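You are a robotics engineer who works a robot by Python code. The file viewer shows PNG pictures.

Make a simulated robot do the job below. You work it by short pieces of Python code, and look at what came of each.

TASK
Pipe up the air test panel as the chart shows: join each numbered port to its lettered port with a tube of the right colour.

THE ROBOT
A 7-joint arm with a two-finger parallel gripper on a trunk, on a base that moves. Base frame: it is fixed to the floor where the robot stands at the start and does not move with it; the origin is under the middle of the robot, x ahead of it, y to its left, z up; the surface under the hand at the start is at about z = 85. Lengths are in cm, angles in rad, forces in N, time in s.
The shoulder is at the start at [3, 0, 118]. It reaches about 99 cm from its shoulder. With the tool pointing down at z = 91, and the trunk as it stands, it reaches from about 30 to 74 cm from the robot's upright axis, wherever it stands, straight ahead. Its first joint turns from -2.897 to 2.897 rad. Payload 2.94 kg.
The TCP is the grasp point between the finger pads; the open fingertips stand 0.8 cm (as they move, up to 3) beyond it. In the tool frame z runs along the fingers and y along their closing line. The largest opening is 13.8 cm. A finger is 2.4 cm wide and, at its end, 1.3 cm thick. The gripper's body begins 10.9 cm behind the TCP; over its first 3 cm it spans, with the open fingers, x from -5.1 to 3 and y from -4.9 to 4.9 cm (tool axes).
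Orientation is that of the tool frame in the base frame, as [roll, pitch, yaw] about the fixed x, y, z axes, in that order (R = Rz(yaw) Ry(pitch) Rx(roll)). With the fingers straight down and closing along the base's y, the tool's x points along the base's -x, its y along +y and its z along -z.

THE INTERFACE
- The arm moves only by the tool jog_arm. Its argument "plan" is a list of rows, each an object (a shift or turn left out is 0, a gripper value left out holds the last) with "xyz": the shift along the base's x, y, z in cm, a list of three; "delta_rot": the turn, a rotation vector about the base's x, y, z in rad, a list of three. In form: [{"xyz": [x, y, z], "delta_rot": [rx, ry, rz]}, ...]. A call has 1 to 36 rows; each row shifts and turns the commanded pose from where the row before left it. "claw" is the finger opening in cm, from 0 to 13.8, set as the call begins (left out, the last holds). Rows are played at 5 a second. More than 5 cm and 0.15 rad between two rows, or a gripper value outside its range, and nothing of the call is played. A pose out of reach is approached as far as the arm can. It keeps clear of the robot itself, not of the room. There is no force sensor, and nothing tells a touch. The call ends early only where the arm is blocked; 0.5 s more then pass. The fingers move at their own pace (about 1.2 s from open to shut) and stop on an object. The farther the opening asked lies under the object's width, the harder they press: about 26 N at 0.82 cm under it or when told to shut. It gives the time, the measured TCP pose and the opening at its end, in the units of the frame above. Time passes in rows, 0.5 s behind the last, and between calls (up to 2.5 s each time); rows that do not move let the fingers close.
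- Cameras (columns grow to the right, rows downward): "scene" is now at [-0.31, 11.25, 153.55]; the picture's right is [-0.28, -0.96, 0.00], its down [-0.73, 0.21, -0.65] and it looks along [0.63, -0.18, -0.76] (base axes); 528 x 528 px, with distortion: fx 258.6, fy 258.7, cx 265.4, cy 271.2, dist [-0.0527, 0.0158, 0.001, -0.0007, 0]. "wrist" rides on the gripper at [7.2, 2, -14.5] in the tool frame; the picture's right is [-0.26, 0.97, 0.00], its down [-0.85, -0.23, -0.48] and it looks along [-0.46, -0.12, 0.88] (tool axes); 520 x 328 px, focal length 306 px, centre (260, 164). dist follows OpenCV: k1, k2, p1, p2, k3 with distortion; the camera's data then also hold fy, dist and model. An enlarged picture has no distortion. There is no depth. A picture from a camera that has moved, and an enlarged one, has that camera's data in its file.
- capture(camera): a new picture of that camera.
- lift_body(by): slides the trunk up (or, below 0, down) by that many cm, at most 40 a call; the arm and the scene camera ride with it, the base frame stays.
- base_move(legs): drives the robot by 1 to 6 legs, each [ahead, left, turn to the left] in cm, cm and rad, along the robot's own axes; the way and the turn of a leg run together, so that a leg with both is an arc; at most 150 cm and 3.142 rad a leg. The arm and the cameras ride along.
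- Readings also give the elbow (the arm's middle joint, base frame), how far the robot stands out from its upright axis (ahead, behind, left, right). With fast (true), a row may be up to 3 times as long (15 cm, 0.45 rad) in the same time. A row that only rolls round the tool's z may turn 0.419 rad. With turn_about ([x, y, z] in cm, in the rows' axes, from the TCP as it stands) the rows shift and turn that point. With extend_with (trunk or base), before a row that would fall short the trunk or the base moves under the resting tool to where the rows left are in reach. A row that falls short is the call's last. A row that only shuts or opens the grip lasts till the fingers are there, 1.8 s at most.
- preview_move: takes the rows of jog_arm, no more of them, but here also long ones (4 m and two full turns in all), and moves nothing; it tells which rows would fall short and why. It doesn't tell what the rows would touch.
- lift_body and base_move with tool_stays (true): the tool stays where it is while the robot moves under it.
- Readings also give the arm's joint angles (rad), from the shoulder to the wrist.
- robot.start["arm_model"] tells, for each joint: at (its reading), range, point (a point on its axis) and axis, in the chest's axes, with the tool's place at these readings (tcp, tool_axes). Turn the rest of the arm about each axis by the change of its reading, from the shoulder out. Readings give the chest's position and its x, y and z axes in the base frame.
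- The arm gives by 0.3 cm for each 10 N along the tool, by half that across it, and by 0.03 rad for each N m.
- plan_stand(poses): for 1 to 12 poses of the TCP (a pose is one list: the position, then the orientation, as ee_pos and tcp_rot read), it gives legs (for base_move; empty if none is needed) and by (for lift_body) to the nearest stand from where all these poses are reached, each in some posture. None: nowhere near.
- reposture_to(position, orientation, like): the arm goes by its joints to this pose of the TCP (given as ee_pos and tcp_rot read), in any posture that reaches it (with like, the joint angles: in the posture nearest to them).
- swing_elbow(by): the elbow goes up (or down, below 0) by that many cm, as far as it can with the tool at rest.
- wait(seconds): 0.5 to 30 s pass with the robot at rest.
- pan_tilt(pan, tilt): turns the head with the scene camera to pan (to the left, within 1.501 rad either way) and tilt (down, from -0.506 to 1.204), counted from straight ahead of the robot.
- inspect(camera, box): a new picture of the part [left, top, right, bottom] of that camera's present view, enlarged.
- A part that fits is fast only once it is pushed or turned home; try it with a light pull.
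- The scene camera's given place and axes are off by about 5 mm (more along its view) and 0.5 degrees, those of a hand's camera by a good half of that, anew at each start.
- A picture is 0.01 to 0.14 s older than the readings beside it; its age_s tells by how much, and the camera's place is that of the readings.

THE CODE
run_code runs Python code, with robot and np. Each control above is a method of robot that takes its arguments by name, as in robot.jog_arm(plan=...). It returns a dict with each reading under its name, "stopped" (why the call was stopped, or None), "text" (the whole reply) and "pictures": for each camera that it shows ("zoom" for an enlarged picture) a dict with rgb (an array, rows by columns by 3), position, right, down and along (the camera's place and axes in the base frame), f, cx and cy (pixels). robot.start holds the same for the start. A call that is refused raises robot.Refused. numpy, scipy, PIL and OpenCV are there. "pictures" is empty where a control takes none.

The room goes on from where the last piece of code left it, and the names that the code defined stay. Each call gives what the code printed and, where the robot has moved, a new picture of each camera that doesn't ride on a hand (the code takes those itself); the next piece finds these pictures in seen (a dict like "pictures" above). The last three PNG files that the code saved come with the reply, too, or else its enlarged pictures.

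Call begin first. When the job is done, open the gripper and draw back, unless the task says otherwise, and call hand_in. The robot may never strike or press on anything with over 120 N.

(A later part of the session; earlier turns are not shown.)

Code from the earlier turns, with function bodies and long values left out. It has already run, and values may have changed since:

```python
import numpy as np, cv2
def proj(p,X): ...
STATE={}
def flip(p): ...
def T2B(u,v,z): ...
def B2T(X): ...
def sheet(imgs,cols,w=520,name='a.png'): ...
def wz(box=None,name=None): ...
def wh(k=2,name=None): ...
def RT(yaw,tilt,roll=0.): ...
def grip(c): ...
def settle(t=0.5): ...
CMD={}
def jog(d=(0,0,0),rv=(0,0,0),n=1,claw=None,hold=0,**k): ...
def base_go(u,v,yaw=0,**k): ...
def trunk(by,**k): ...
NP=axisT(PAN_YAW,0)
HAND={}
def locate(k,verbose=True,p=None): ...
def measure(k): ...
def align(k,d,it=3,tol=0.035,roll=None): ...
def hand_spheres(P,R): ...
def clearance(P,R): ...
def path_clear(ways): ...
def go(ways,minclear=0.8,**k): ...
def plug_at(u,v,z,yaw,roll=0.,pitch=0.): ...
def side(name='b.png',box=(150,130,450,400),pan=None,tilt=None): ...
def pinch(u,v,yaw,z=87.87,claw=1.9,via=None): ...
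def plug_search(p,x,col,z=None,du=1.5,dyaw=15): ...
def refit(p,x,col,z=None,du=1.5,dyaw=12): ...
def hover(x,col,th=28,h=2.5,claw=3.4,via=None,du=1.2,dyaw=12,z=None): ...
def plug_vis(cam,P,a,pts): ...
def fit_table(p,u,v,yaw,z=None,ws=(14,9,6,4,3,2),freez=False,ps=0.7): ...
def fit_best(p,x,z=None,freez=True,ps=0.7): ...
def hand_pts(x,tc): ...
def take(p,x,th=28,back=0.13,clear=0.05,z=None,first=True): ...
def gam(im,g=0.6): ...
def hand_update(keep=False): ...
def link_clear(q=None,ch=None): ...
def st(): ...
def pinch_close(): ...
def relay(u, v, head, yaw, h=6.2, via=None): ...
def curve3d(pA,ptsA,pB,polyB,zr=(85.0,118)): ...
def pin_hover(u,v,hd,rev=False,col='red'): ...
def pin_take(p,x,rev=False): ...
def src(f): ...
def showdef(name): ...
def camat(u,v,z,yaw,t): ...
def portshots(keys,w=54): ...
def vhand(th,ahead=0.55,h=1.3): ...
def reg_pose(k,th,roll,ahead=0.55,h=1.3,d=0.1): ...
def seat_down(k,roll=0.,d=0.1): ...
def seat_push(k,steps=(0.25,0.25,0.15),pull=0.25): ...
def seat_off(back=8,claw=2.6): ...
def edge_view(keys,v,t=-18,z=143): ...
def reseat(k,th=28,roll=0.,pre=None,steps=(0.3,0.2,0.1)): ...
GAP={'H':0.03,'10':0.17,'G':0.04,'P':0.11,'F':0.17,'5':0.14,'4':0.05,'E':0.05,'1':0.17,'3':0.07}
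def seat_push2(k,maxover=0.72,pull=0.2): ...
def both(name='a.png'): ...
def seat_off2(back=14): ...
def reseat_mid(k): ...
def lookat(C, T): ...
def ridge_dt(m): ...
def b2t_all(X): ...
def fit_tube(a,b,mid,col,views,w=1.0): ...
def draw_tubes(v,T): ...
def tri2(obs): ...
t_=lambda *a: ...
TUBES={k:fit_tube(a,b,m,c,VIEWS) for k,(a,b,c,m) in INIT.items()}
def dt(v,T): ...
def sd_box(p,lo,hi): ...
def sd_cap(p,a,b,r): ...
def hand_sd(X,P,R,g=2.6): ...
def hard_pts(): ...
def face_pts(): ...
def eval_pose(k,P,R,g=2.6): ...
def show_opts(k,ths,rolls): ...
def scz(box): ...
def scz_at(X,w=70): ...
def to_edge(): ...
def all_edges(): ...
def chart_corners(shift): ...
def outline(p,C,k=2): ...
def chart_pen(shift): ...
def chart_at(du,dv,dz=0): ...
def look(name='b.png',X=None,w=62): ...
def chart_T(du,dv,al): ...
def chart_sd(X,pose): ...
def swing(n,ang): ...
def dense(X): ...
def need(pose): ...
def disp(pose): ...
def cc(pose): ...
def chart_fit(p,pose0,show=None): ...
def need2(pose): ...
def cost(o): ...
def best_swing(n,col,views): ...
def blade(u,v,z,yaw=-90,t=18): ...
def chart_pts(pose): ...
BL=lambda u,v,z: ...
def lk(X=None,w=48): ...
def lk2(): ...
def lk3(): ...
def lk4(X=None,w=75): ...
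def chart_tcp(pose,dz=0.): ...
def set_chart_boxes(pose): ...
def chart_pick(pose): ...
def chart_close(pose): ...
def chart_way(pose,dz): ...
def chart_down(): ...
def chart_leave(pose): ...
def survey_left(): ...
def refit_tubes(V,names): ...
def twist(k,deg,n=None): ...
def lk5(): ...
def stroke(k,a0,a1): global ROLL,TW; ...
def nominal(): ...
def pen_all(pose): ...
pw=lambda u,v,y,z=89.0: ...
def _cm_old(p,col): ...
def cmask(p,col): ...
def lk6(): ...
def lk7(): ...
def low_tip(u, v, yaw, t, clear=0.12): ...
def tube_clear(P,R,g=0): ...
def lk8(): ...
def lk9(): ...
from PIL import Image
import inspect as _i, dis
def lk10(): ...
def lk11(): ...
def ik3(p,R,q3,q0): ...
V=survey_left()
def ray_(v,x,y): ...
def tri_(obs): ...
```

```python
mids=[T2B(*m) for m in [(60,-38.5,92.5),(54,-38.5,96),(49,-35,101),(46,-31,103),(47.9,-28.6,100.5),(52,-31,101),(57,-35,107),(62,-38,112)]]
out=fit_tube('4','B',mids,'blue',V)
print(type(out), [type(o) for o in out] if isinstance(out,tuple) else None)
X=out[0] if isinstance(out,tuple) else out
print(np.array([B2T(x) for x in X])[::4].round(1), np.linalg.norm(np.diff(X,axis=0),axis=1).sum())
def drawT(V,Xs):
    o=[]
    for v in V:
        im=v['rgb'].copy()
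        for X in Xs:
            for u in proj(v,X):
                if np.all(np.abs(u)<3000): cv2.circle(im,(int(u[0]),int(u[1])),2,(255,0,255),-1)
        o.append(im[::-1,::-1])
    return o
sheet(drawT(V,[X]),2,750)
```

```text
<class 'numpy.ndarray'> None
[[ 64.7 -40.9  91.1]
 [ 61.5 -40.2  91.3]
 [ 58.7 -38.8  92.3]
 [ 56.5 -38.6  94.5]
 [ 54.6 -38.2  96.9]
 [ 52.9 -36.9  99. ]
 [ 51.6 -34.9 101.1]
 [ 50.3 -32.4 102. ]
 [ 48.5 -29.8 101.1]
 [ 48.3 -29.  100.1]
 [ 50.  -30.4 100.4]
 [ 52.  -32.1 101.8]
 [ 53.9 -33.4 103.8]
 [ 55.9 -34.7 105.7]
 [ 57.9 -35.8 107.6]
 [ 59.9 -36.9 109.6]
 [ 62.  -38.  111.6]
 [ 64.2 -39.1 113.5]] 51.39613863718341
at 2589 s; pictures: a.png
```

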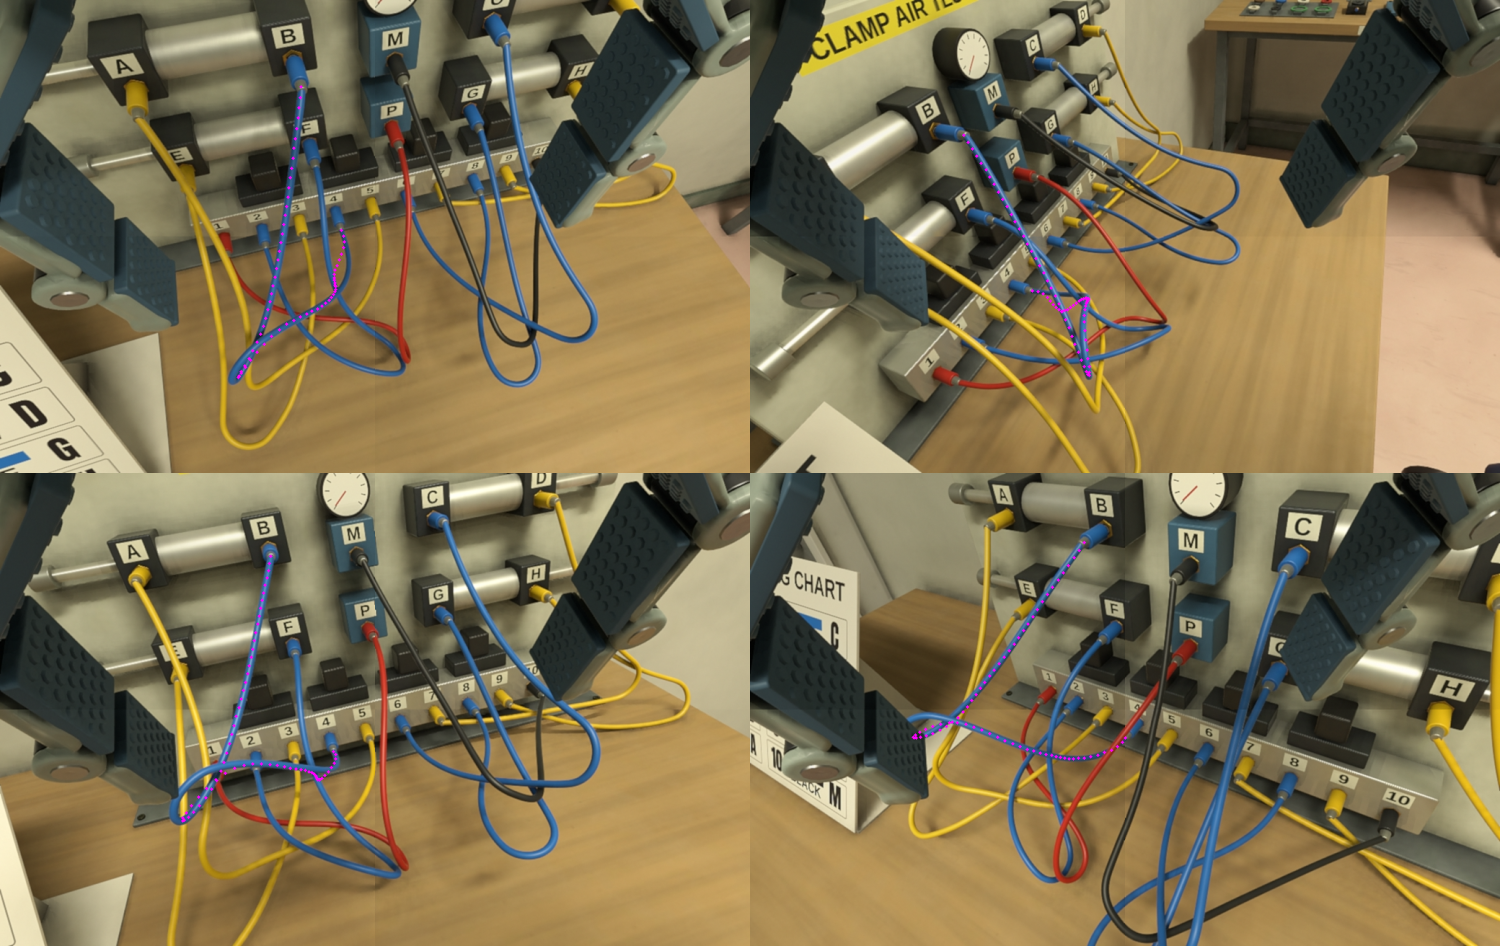

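```python
mids=[T2B(*m) for m in [(61,-40.6,91.8),(57,-39.5,94.5),(53,-37,99),(50,-33,102),(47.5,-29.5,102),(47.3,-28.5,100.2),(50,-30.4,100.2),(54,-33.4,103.8),(58,-35.8,107.6),(62,-38,111.6)]]
X=fit_tube('4','B',mids,'blue',V)
print(np.array([B2T(x) for x in X])[::4].round(1), np.linalg.norm(np.diff(X,axis=0),axis=1).sum())
TUBES['4B']=X
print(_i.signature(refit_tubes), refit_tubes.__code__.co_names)
for pose in [(-3.3,1.2,0),(-3.3,1.2,5),(-3.3,1.2,10),(-3.3,1.5,15),(-3.3,1.5,20),(-3.8,0,10),(-3.8,0,15),(-3.8,0,20)]:
    print(pose,disp(pose),pen_all(pose))
sheet(drawT(V,[X,TUBES['3E'],TUBES['5A'],TUBES['2F'],TUBES['1P']]),2,750)
```

```text
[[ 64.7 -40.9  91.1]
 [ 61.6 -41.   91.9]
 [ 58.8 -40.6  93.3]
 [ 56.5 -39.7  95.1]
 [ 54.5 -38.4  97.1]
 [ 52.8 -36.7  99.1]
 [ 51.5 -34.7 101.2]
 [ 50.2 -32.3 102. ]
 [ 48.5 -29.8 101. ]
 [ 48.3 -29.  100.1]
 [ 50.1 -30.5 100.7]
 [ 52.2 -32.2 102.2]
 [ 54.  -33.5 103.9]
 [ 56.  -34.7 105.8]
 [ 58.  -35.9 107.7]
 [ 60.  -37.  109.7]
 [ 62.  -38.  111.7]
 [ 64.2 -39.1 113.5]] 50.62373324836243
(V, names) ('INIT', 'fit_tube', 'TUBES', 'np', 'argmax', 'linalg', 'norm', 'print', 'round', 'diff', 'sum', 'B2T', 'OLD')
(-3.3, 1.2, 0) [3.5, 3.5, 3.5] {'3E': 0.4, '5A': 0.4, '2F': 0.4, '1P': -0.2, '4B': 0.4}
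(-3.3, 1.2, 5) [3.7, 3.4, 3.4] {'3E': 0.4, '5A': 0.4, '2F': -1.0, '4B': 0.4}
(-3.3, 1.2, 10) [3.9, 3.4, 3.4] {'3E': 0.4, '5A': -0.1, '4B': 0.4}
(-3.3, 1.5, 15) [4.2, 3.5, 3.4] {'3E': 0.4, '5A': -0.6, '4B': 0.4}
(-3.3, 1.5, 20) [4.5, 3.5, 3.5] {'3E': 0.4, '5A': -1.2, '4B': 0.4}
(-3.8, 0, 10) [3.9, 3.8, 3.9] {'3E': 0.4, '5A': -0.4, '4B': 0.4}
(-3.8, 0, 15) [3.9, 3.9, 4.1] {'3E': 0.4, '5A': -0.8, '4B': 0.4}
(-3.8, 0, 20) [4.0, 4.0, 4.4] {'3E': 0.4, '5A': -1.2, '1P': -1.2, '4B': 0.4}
at 2589 s; pictures: a.png
```

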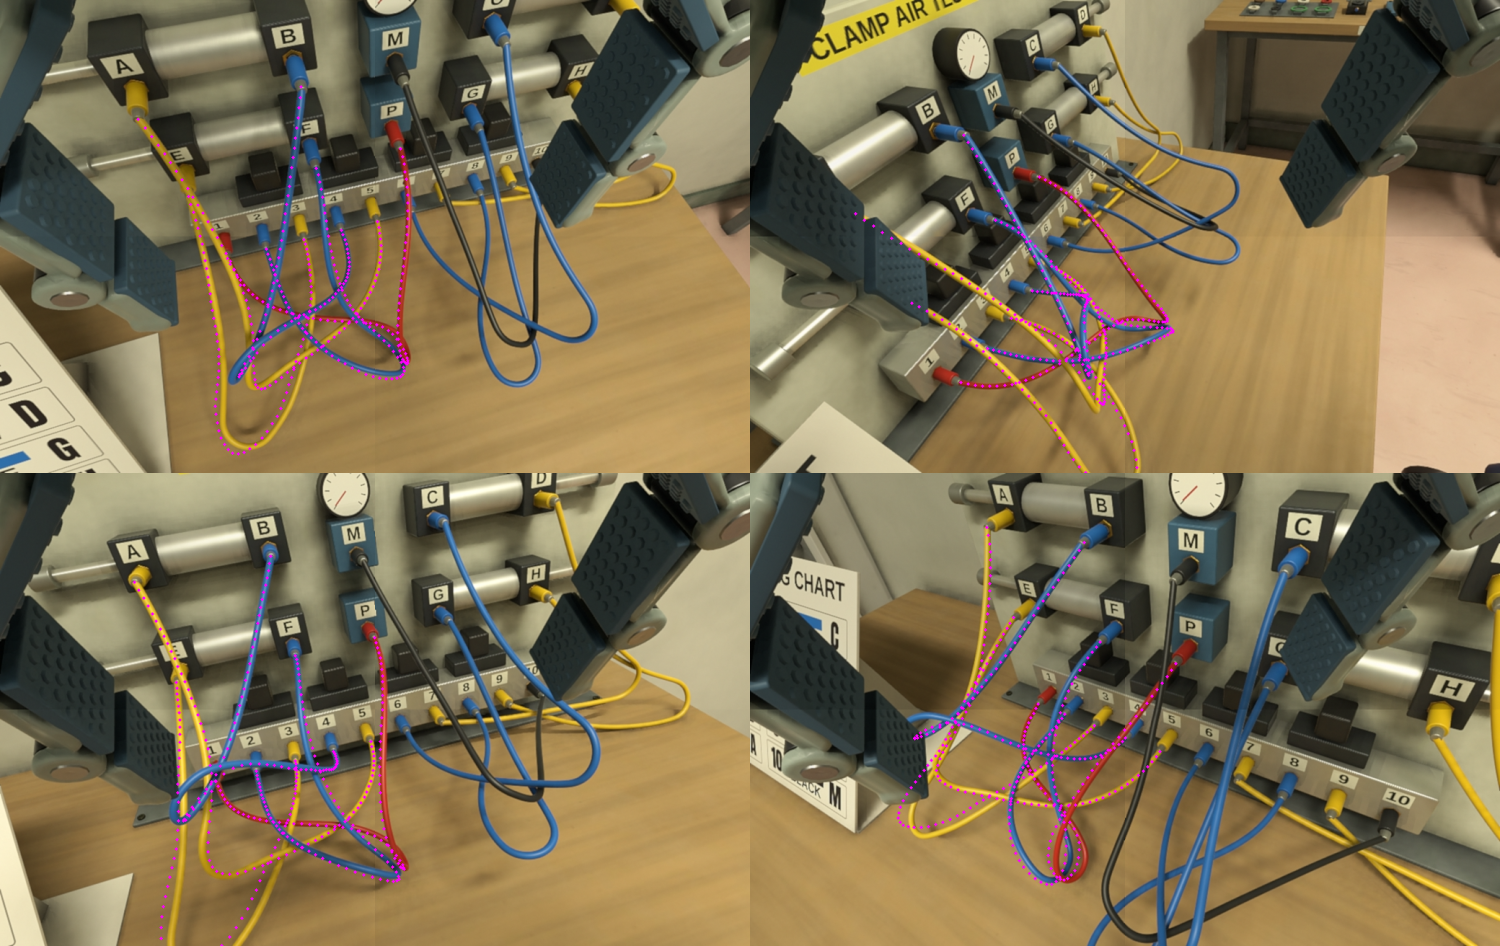

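```python
go([(T2B(48,-42,128),RT(0,42))],step=3,claw=2.6,quiet=True)
trunk(-12,tool_stays=True)
base_go(-10,-44,tool_stays=True)
st()
P,R=reg_pose('B',42,32,d=0)
go([(P-12*R[:,2]+np.array([0,0,1.]),R),(P-4*R[:,2],R)],step=2,quiet=True)
st()
seat_down('B',32,d=0)
grip(0); settle(0.5); print(STATE['grip'],measure('B'))
AXP=CMD['p']+CMD['R']@HAND['x'][:3]
ROLL=32; TW=98
ims=[lk11()]
stroke('B',32,-34); ims.append(lk11())
stroke('B',32,-34); ims.append(lk11())
stroke('B',32,-34); ims.append(lk11())
st()
sheet(ims,2,600)
```

```text
trunk left [-22.0, 23.4] None
base [ -9.98 -43.88   1.01] None tcp [ 48.272 -41.8   128.11 ]
t 2595.1 T [ 48.26 -41.79 128.11] grip 2.57 q [ 1.04  0.63  1.98  1.28 -1.1   1.46  0.61] elbowT [  6. -59. 130.] links (27.3, 'table')
t 2597.6 T [ 61.84 -41.75 118.12] grip 2.57 q [ 0.89  1.02  1.84  1.19 -1.06  1.1   0.7 ] elbowT [ 15. -65. 120.] links (20.6, 'panel')
 at [ 0.128  0.021 -0.123 -0.1   -0.078]
 at [-0.208 -0.024  0.029 -0.085  0.005]
1.38 [-0.207 -0.038 -0.087 -0.139 -0.011]
32 [-0.2   -0.078 -0.023 -0.087  0.122] (16.5, 'chart')
-34 [-0.193 -0.047 -0.019 -0.268  0.306] (16.3, 'chart')
-100 [-0.23   0.014 -0.012 -0.132  0.216] (16.4, 'chart')
t 2628.1 T [ 64.38 -38.19 115.47] grip 1.39 q [ 0.3   0.78  1.26  1.09 -1.61  1.43  0.49] elbowT [ 19. -48. 125.] links (16.4, 'chart')
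at 2628 s; pictures: scene, a.png
```

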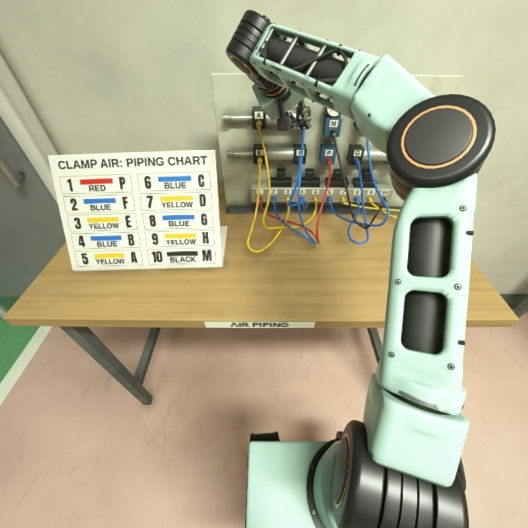

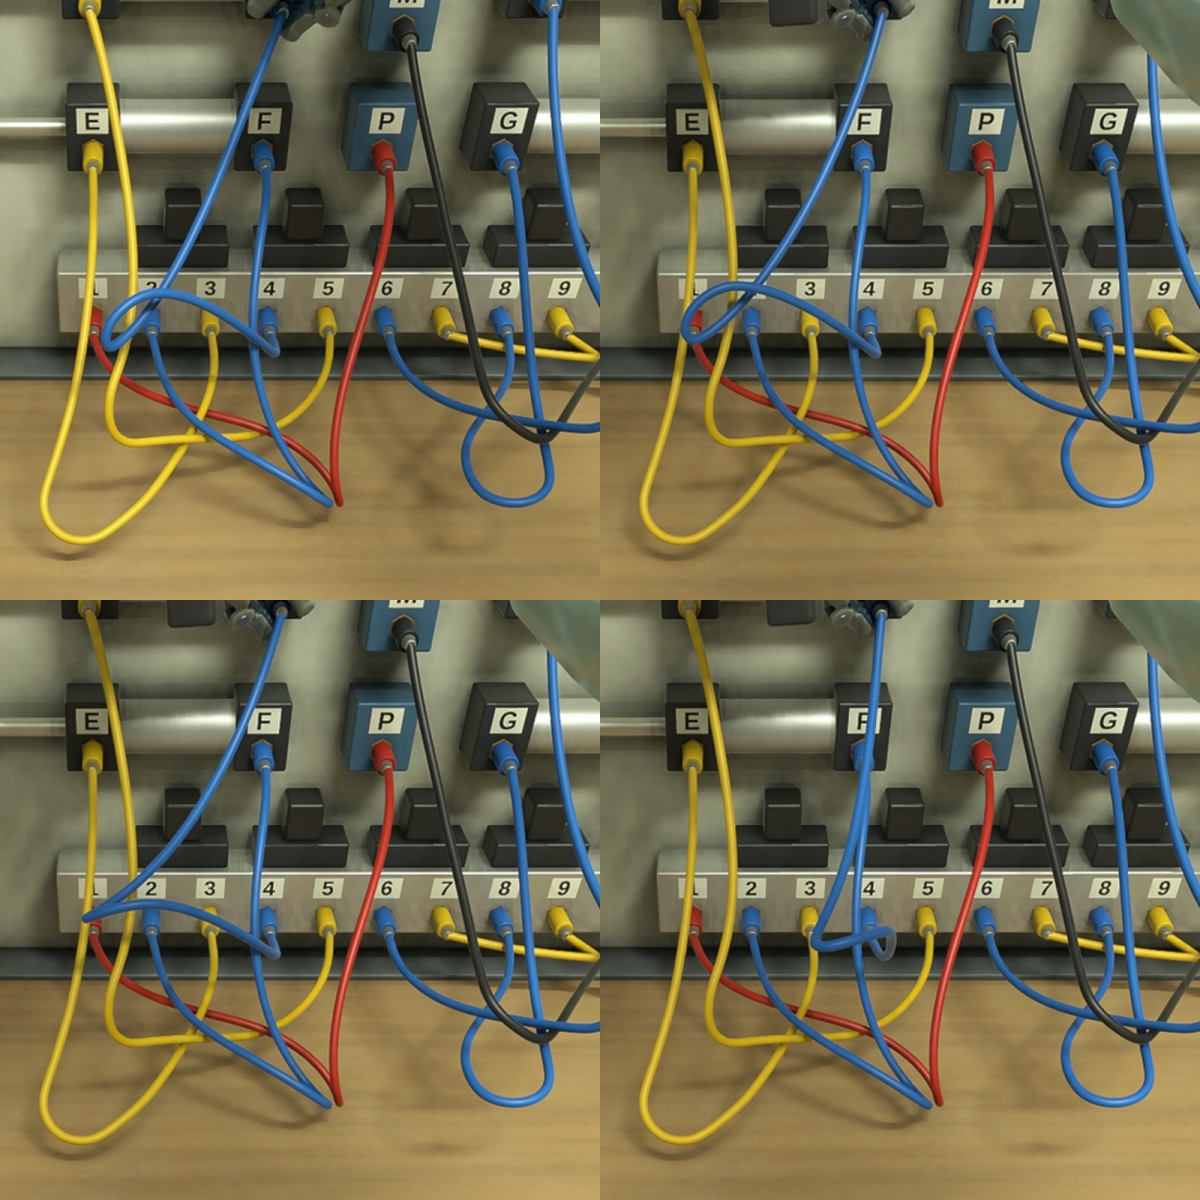

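```python
ims=[lk11()]
stroke('B',32,-34); settle(1.0); ims.append(lk11())
stroke('B',32,-34); settle(1.0); ims.append(lk11())
st()
sheet(ims+[wh()['rgb']],2,600)
```

```text
-166 [-0.319 -0.019 -0.036 -0.058  0.04 ] (16.4, 'chart')
-232 [-0.339 -0.054 -0.121 -0.254 -0.14 ] (16.4, 'chart')
t 2649.2 T [ 64.18 -38.41 115.42] grip 1.39 q [ 0.3   0.78  1.25  1.09 -1.6   1.42  0.49] elbowT [ 19. -48. 125.] links (16.4, 'chart')
at 2649 s; pictures: scene, a.png
```

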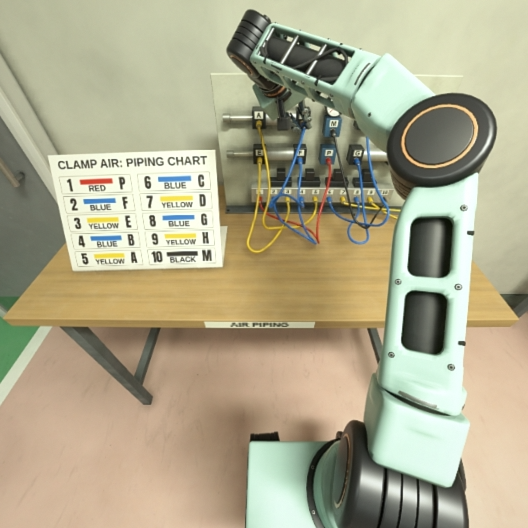

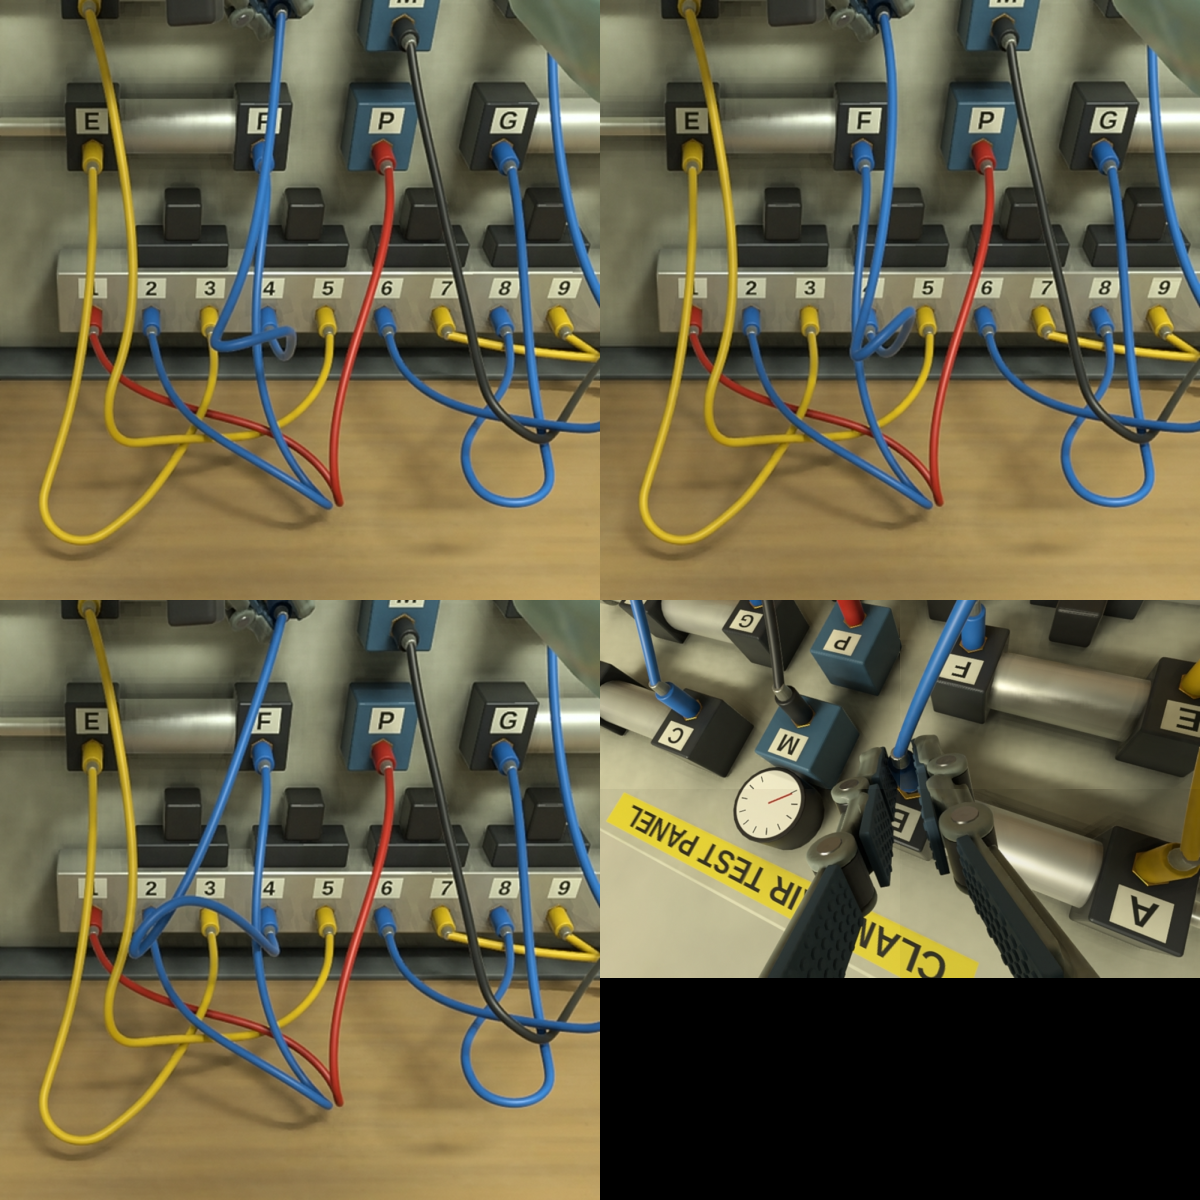

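```python
def lk12(t):
    im=cv2.resize(scz_at(T2B(52,-39,100),56),(500,500),interpolation=cv2.INTER_CUBIC).copy()
    cv2.putText(im,str(t),(5,30),cv2.FONT_HERSHEY_SIMPLEX,1,(255,0,255),2); return im
grip(2.3); seat_down('B',-34,d=0); grip(0); settle(0.5); print(STATE['grip'],measure('B'))
AXP=CMD['p']+CMD['R']@HAND['x'][:3]
ims=[lk12(TW)]
for i in range(3):
    stroke('B',-34,-1); settle(0.5); ims.append(lk12(TW))
    stroke('B',-1,32); settle(0.5); ims.append(lk12(TW))
st()
sheet(ims,4,400)
```

```text
at [-0.079 -0.009  0.035 -0.299  0.421]
1.41 [-0.077 -0.009  0.026 -0.301  0.42 ]
-199 [-0.074 -0.027  0.003  0.068 -0.172] (18.6, 'panel')
-166 [-0.052 -0.033 -0.012 -0.203 -0.247] (17.2, 'panel')
-133 [ 0.094  0.002 -0.016 -0.111  0.168] (18.5, 'panel')
-100 [ 0.04  -0.019 -0.023 -0.12  -0.005] (17.1, 'panel')
-67 [ 0.1   -0.057  0.    -0.422  0.021] (18.4, 'panel')
-34 [ 0.13  -0.056 -0.031 -0.302 -0.609] (16.9, 'panel')
t 2685.5 T [ 64.8  -40.2  115.51] grip 1.41 q [ 0.8   1.02  1.74  1.14 -1.06  1.05  0.69] elbowT [ 17. -63. 119.] links (16.9, 'panel')
at 2685 s; pictures: scene, a.png
```

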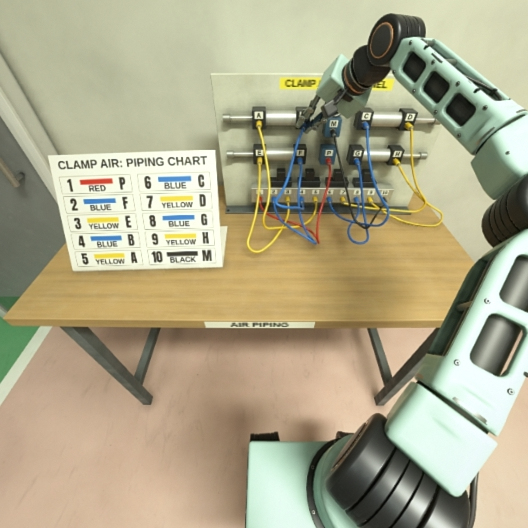

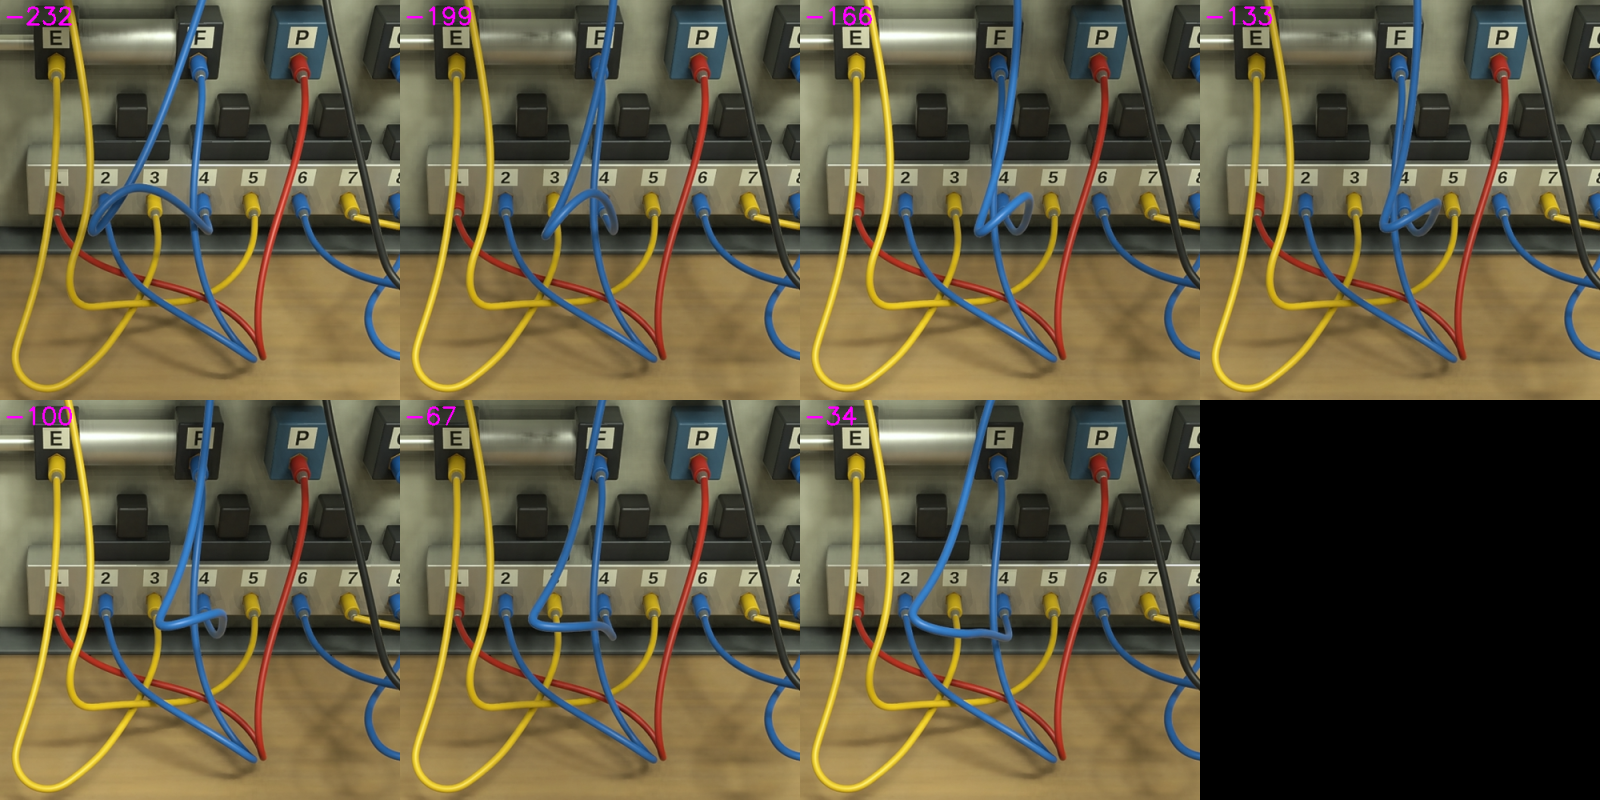

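```python
ims=[]
stroke('B',-34,0); settle(0.5); ims.append(lk12(TW))
stroke('B',-34,0); settle(0.5); ims.append(lk12(TW))
st()
sheet(ims+[wh()['rgb']],3,500)
```

```text
0 [ 0.099 -0.045 -0.023 -0.267 -0.133] (18.3, 'panel')
34 [ 0.156 -0.056 -0.08  -0.176 -0.284] (18.3, 'panel')
t 2701.6 T [ 64.72 -39.27 115.66] grip 1.41 q [ 0.56  0.83  1.48  1.05 -1.26  1.23  0.57] elbowT [ 17. -55. 124.] links (18.3, 'panel')
at 2702 s; pictures: scene, a.png
```

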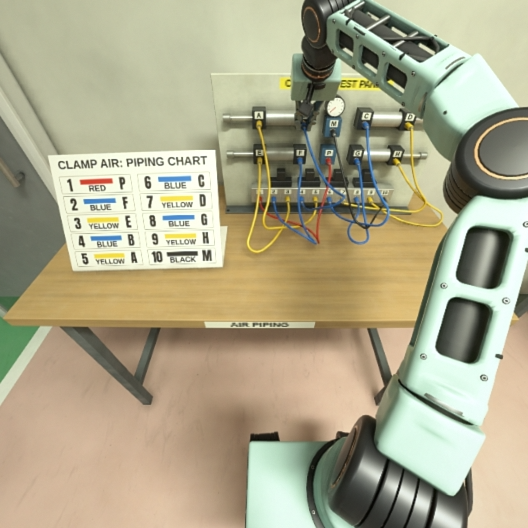

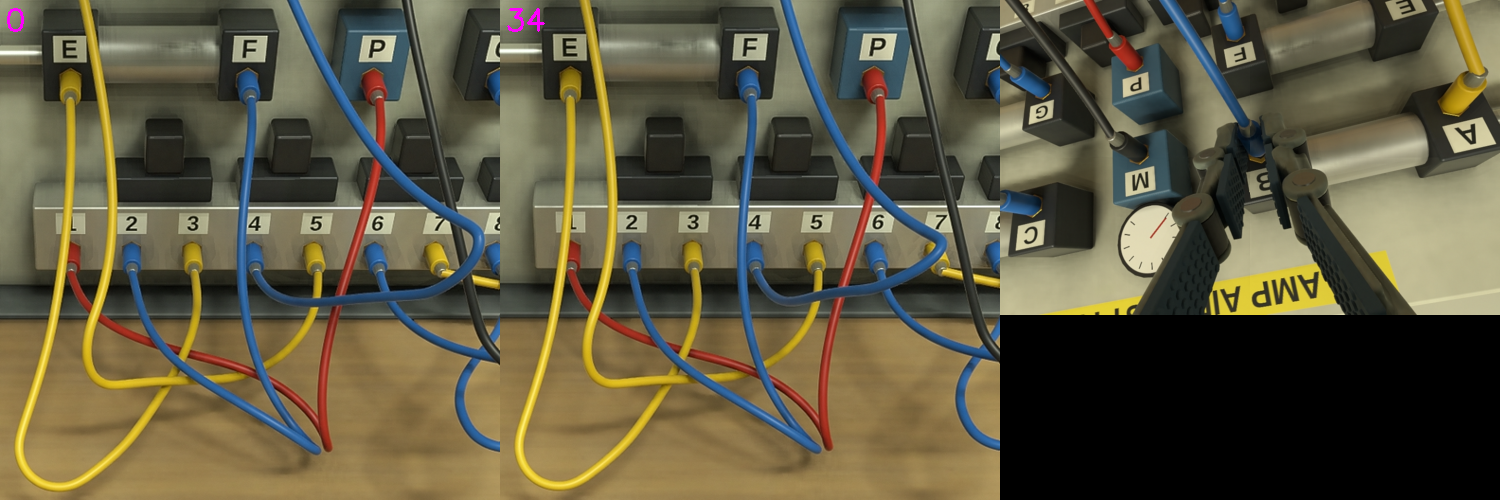

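```python
def lk12(t):
    im=cv2.resize(scz_at(T2B(52,-44,100),60),(600,600),interpolation=cv2.INTER_CUBIC).copy()
    cv2.putText(im,str(t),(5,30),cv2.FONT_HERSHEY_SIMPLEX,1,(255,0,255),2); return im
ims=[lk12(TW)]
stroke('B',0,-17); settle(0.8); ims.append(lk12(TW))
stroke('B',-17,-34); settle(0.8); ims.append(lk12(TW))
st()
sheet(ims,3,520)
```

```text
17 [ 0.165 -0.067 -0.044 -0.144  0.067] (18.1, 'panel')
0 [ 0.155 -0.078 -0.02  -0.43   0.23 ] (16.4, 'chart')
t 2707.8 T [ 64.7  -38.33 115.49] grip 1.41 q [ 0.28  0.77  1.21  1.07 -1.58  1.4   0.48] elbowT [ 19. -48. 125.] links (16.4, 'chart')
at 2708 s; pictures: scene, a.png
```

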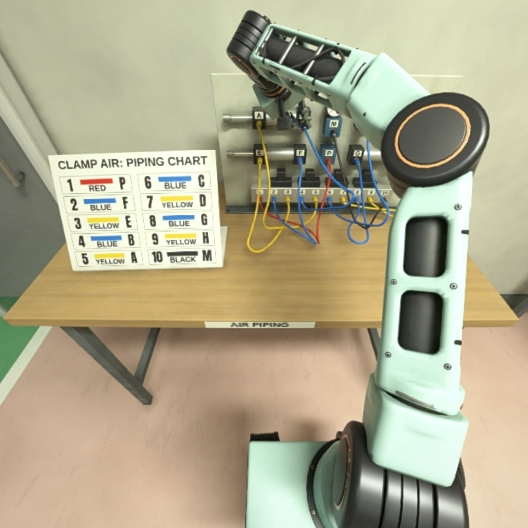

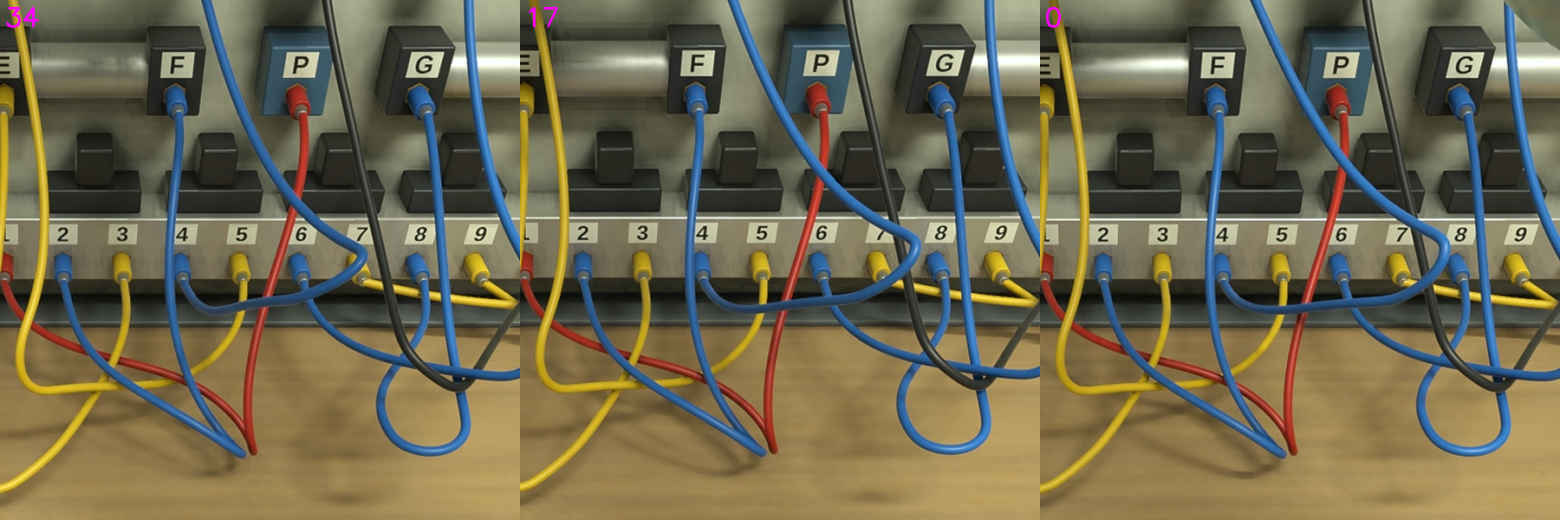

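```python
ims=[]
stroke('B',30,10); settle(0.8); ims.append(lk12(TW))
stroke('B',10,-10); settle(0.8); ims.append(lk12(TW))
st()
sheet(ims,2,600)
```

```text
-20 [ 0.138 -0.059 -0.023 -0.351  0.005] (18.3, 'panel')
-40 [ 0.158 -0.054 -0.007 -0.185 -0.038] (18.3, 'panel')
t 2719.4 T [ 64.71 -38.98 115.82] grip 1.4 q [ 0.48  0.8   1.41  1.04 -1.35  1.29  0.54] elbowT [ 18. -53. 124.] links (18.3, 'panel')
at 2719 s; pictures: scene, a.png
```

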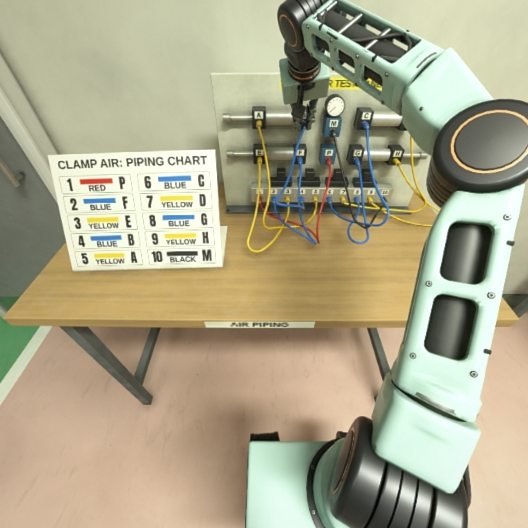

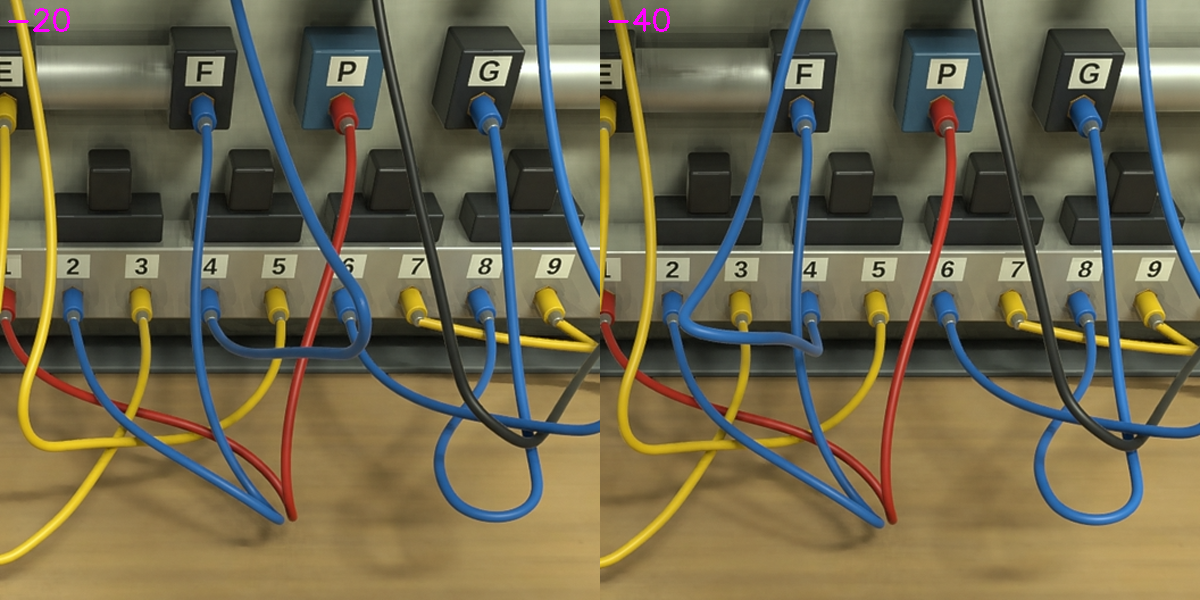

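```python
ims=[]
stroke('B',-10,14); settle(0.8); ims.append(lk12(TW))
stroke('B',-24,0); settle(1.0); ims.append(lk12(TW))
grip(2.4); settle(1.0); ims.append(lk12('open'))
seat_down('B',0,d=0)
GAP['B']=0.05
res=seat_push2('B')
ims.append(lk12('pressed'))
st()
sheet(ims+[i if isinstance(i,np.ndarray) else i['rgb'] for i in res],3,500)
```

```text
-16 [ 0.157 -0.043 -0.019 -0.303  0.189] (18.1, 'panel')
8 [ 0.19  -0.043  0.036 -0.354 -0.073] (18.4, 'panel')
 at [ 0.04  -0.001  0.004  0.123 -0.105]
 grip 1.39
 closed [ 0.046 -0.001 -0.006  0.138 -0.109]
 push 0.4 [ 0.075  0.001 -0.003 -0.003 -0.262]
 push 0.52 [ 0.077  0.002 -0.003 -0.056 -0.244]
 pull [-0.222  0.004 -0.001 -0.121  0.412]
t 2740.2 T [ 64.39 -39.18 115.82] grip 1.39 q [ 0.58  0.83  1.5   1.08 -1.26  1.23  0.58] elbowT [ 17. -56. 124.] links (18.6, 'panel')
at 2740 s; pictures: scene, a.png
```

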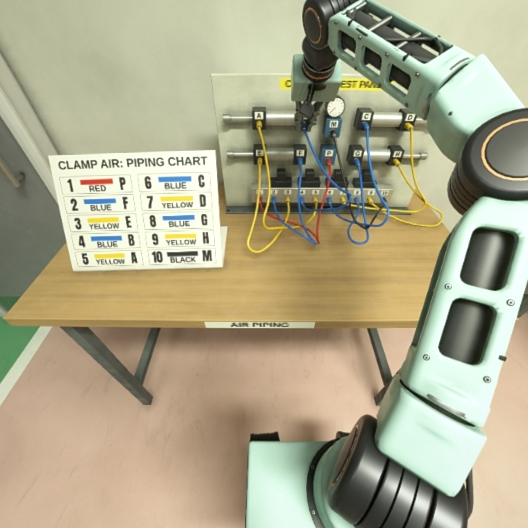

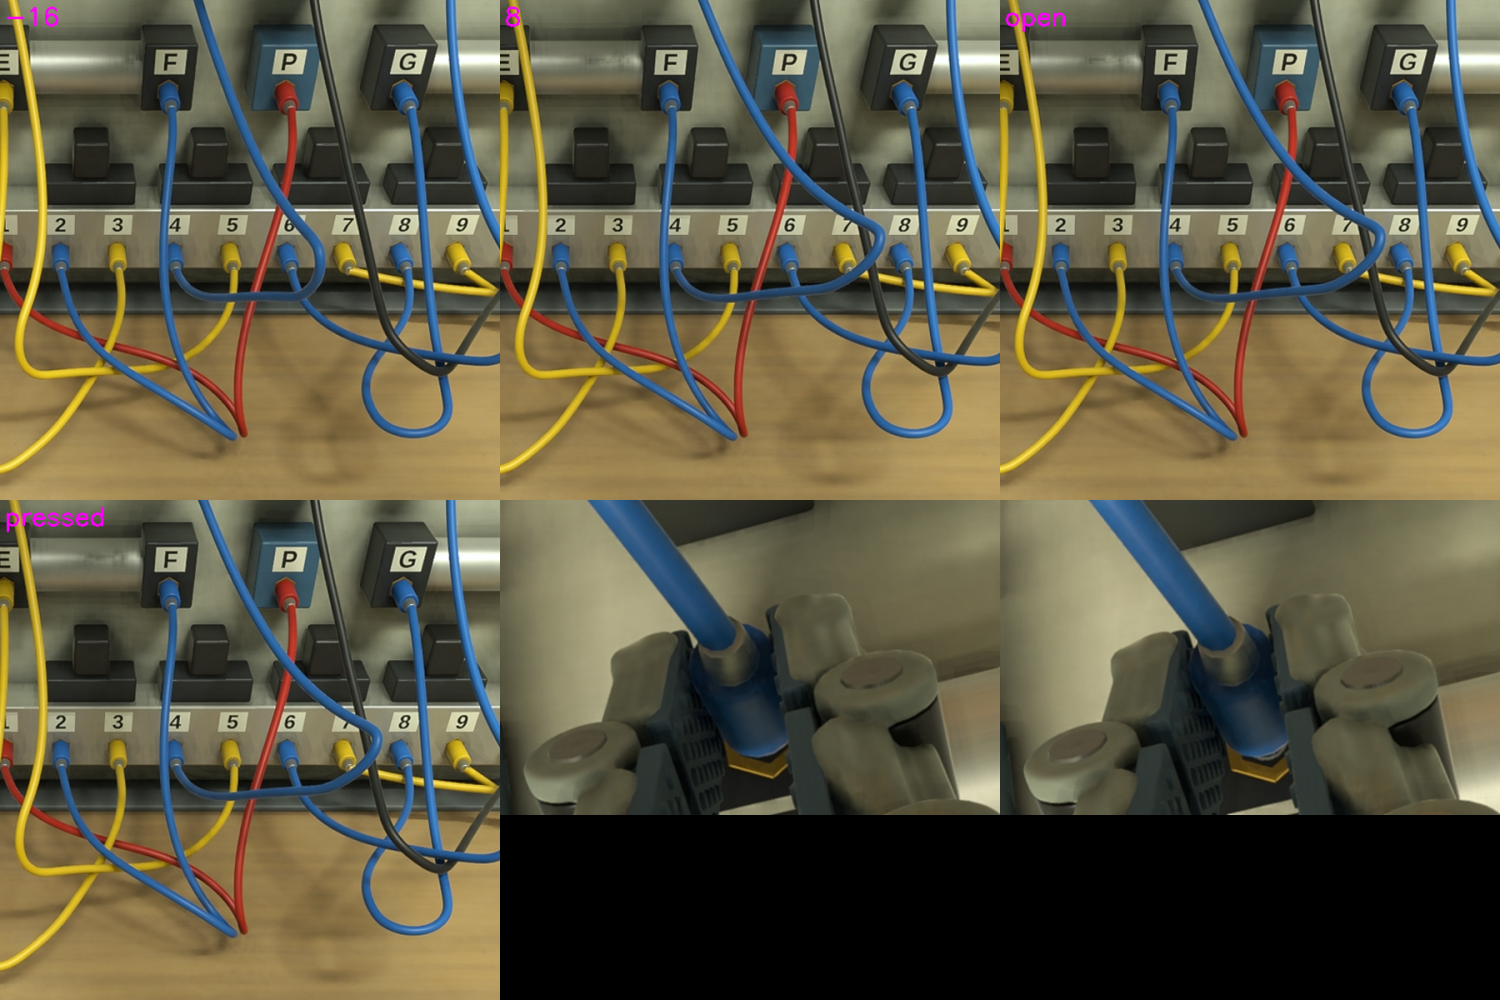

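```python
GB=(235,135,305,185)
def gz(t):
    im=wz(GB)['rgb'].copy(); cv2.putText(im,str(t),(5,30),cv2.FONT_HERSHEY_SIMPLEX,1,(255,0,255),2); return im
r0=measure('B'); print('now',r0, B2T(CMD['p']))
ims=[gz('now')]
tot=0
for s in (0.3,0.3,0.2,0.12,0.12):
    jog(NP*s,n=2); tot+=s; r=measure('B'); print(round(tot,2),r,STATE['grip']); ims.append(gz(round(tot,2)))
    over=tot-(r[0]-r0[0])
    if over>0.7: break
print('over',over)
jog(-NP*over,n=2); r=measure('B'); print('relaxed',r); ims.append(gz('rel'))
sheet(ims,4,400)
```

```text
now [-0.174  0.002 -0.012  0.076 -0.193] [ 64.649 -39.372 115.721]
0.3 [-0.004  0.    -0.01  -0.077 -0.307] 1.39
0.6 [ 0.156  0.001 -0.012  0.117 -0.592] 1.39
0.8 [ 0.249  0.002 -0.011  0.101 -0.561] 1.39
0.92 [ 0.493 -0.    -0.003  0.023 -0.573] 1.39
1.04 [ 0.643 -0.     0.004  0.152 -0.454] 1.39
over 0.22356109635357857
relaxed [ 0.645 -0.002  0.004  0.034 -0.42 ]
at 2747 s; pictures: scene, a.png
```

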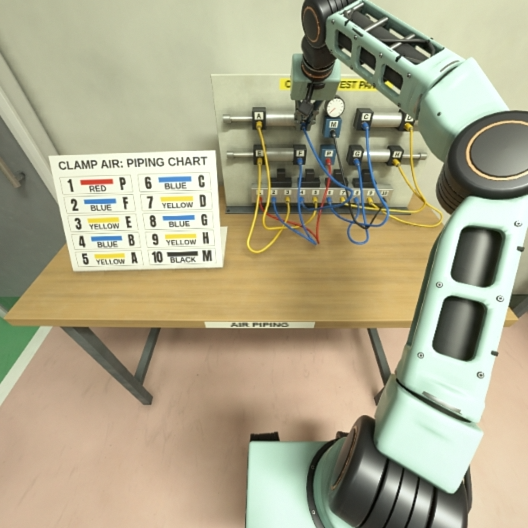

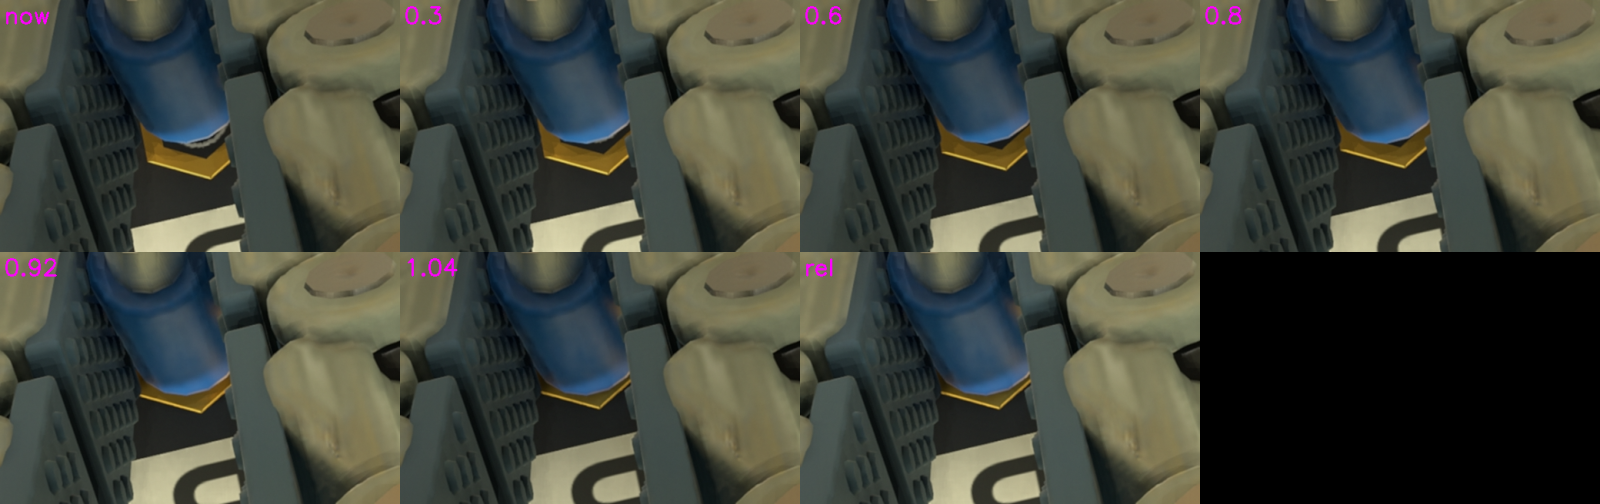

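```python
r0=measure('B'); ims=[gz('now')]; tot=0
for s in (0.25,0.15,0.12,0.12,0.1):
    jog(NP*s,n=2); tot+=s; r=measure('B'); print(round(tot,2),r,STATE['grip']); ims.append(gz(round(tot,2)))
    over=tot-(r[0]-r0[0])
    if over>0.58: break
print('over',over)
jog(-NP*over,n=2); r=measure('B'); print('relaxed',r); ims.append(gz('rel'))
jog(-NP*0.2,n=2); r=measure('B'); print('pull',r); ims.append(gz('pull'))
jog(NP*0.2,n=2); r=measure('B'); print('back',r)
sheet(ims,4,400)
```

```text
0.25 [ 0.656 -0.003 -0.001 -0.006 -0.753] 1.39
0.4 [ 0.659 -0.002 -0.005 -0.059 -0.892] 1.39
0.52 [ 0.658 -0.001  0.     0.062 -0.784] 1.39
0.64 [ 0.66   0.    -0.003  0.052 -0.856] 1.39
over 0.6257410558251486
relaxed [ 0.659  0.001  0.019  0.024 -0.267]
pull [ 0.656 -0.002  0.027 -0.062  0.03 ]
back [ 0.657 -0.001  0.027 -0.068  0.003]
at 2756 s; pictures: scene, a.png
```

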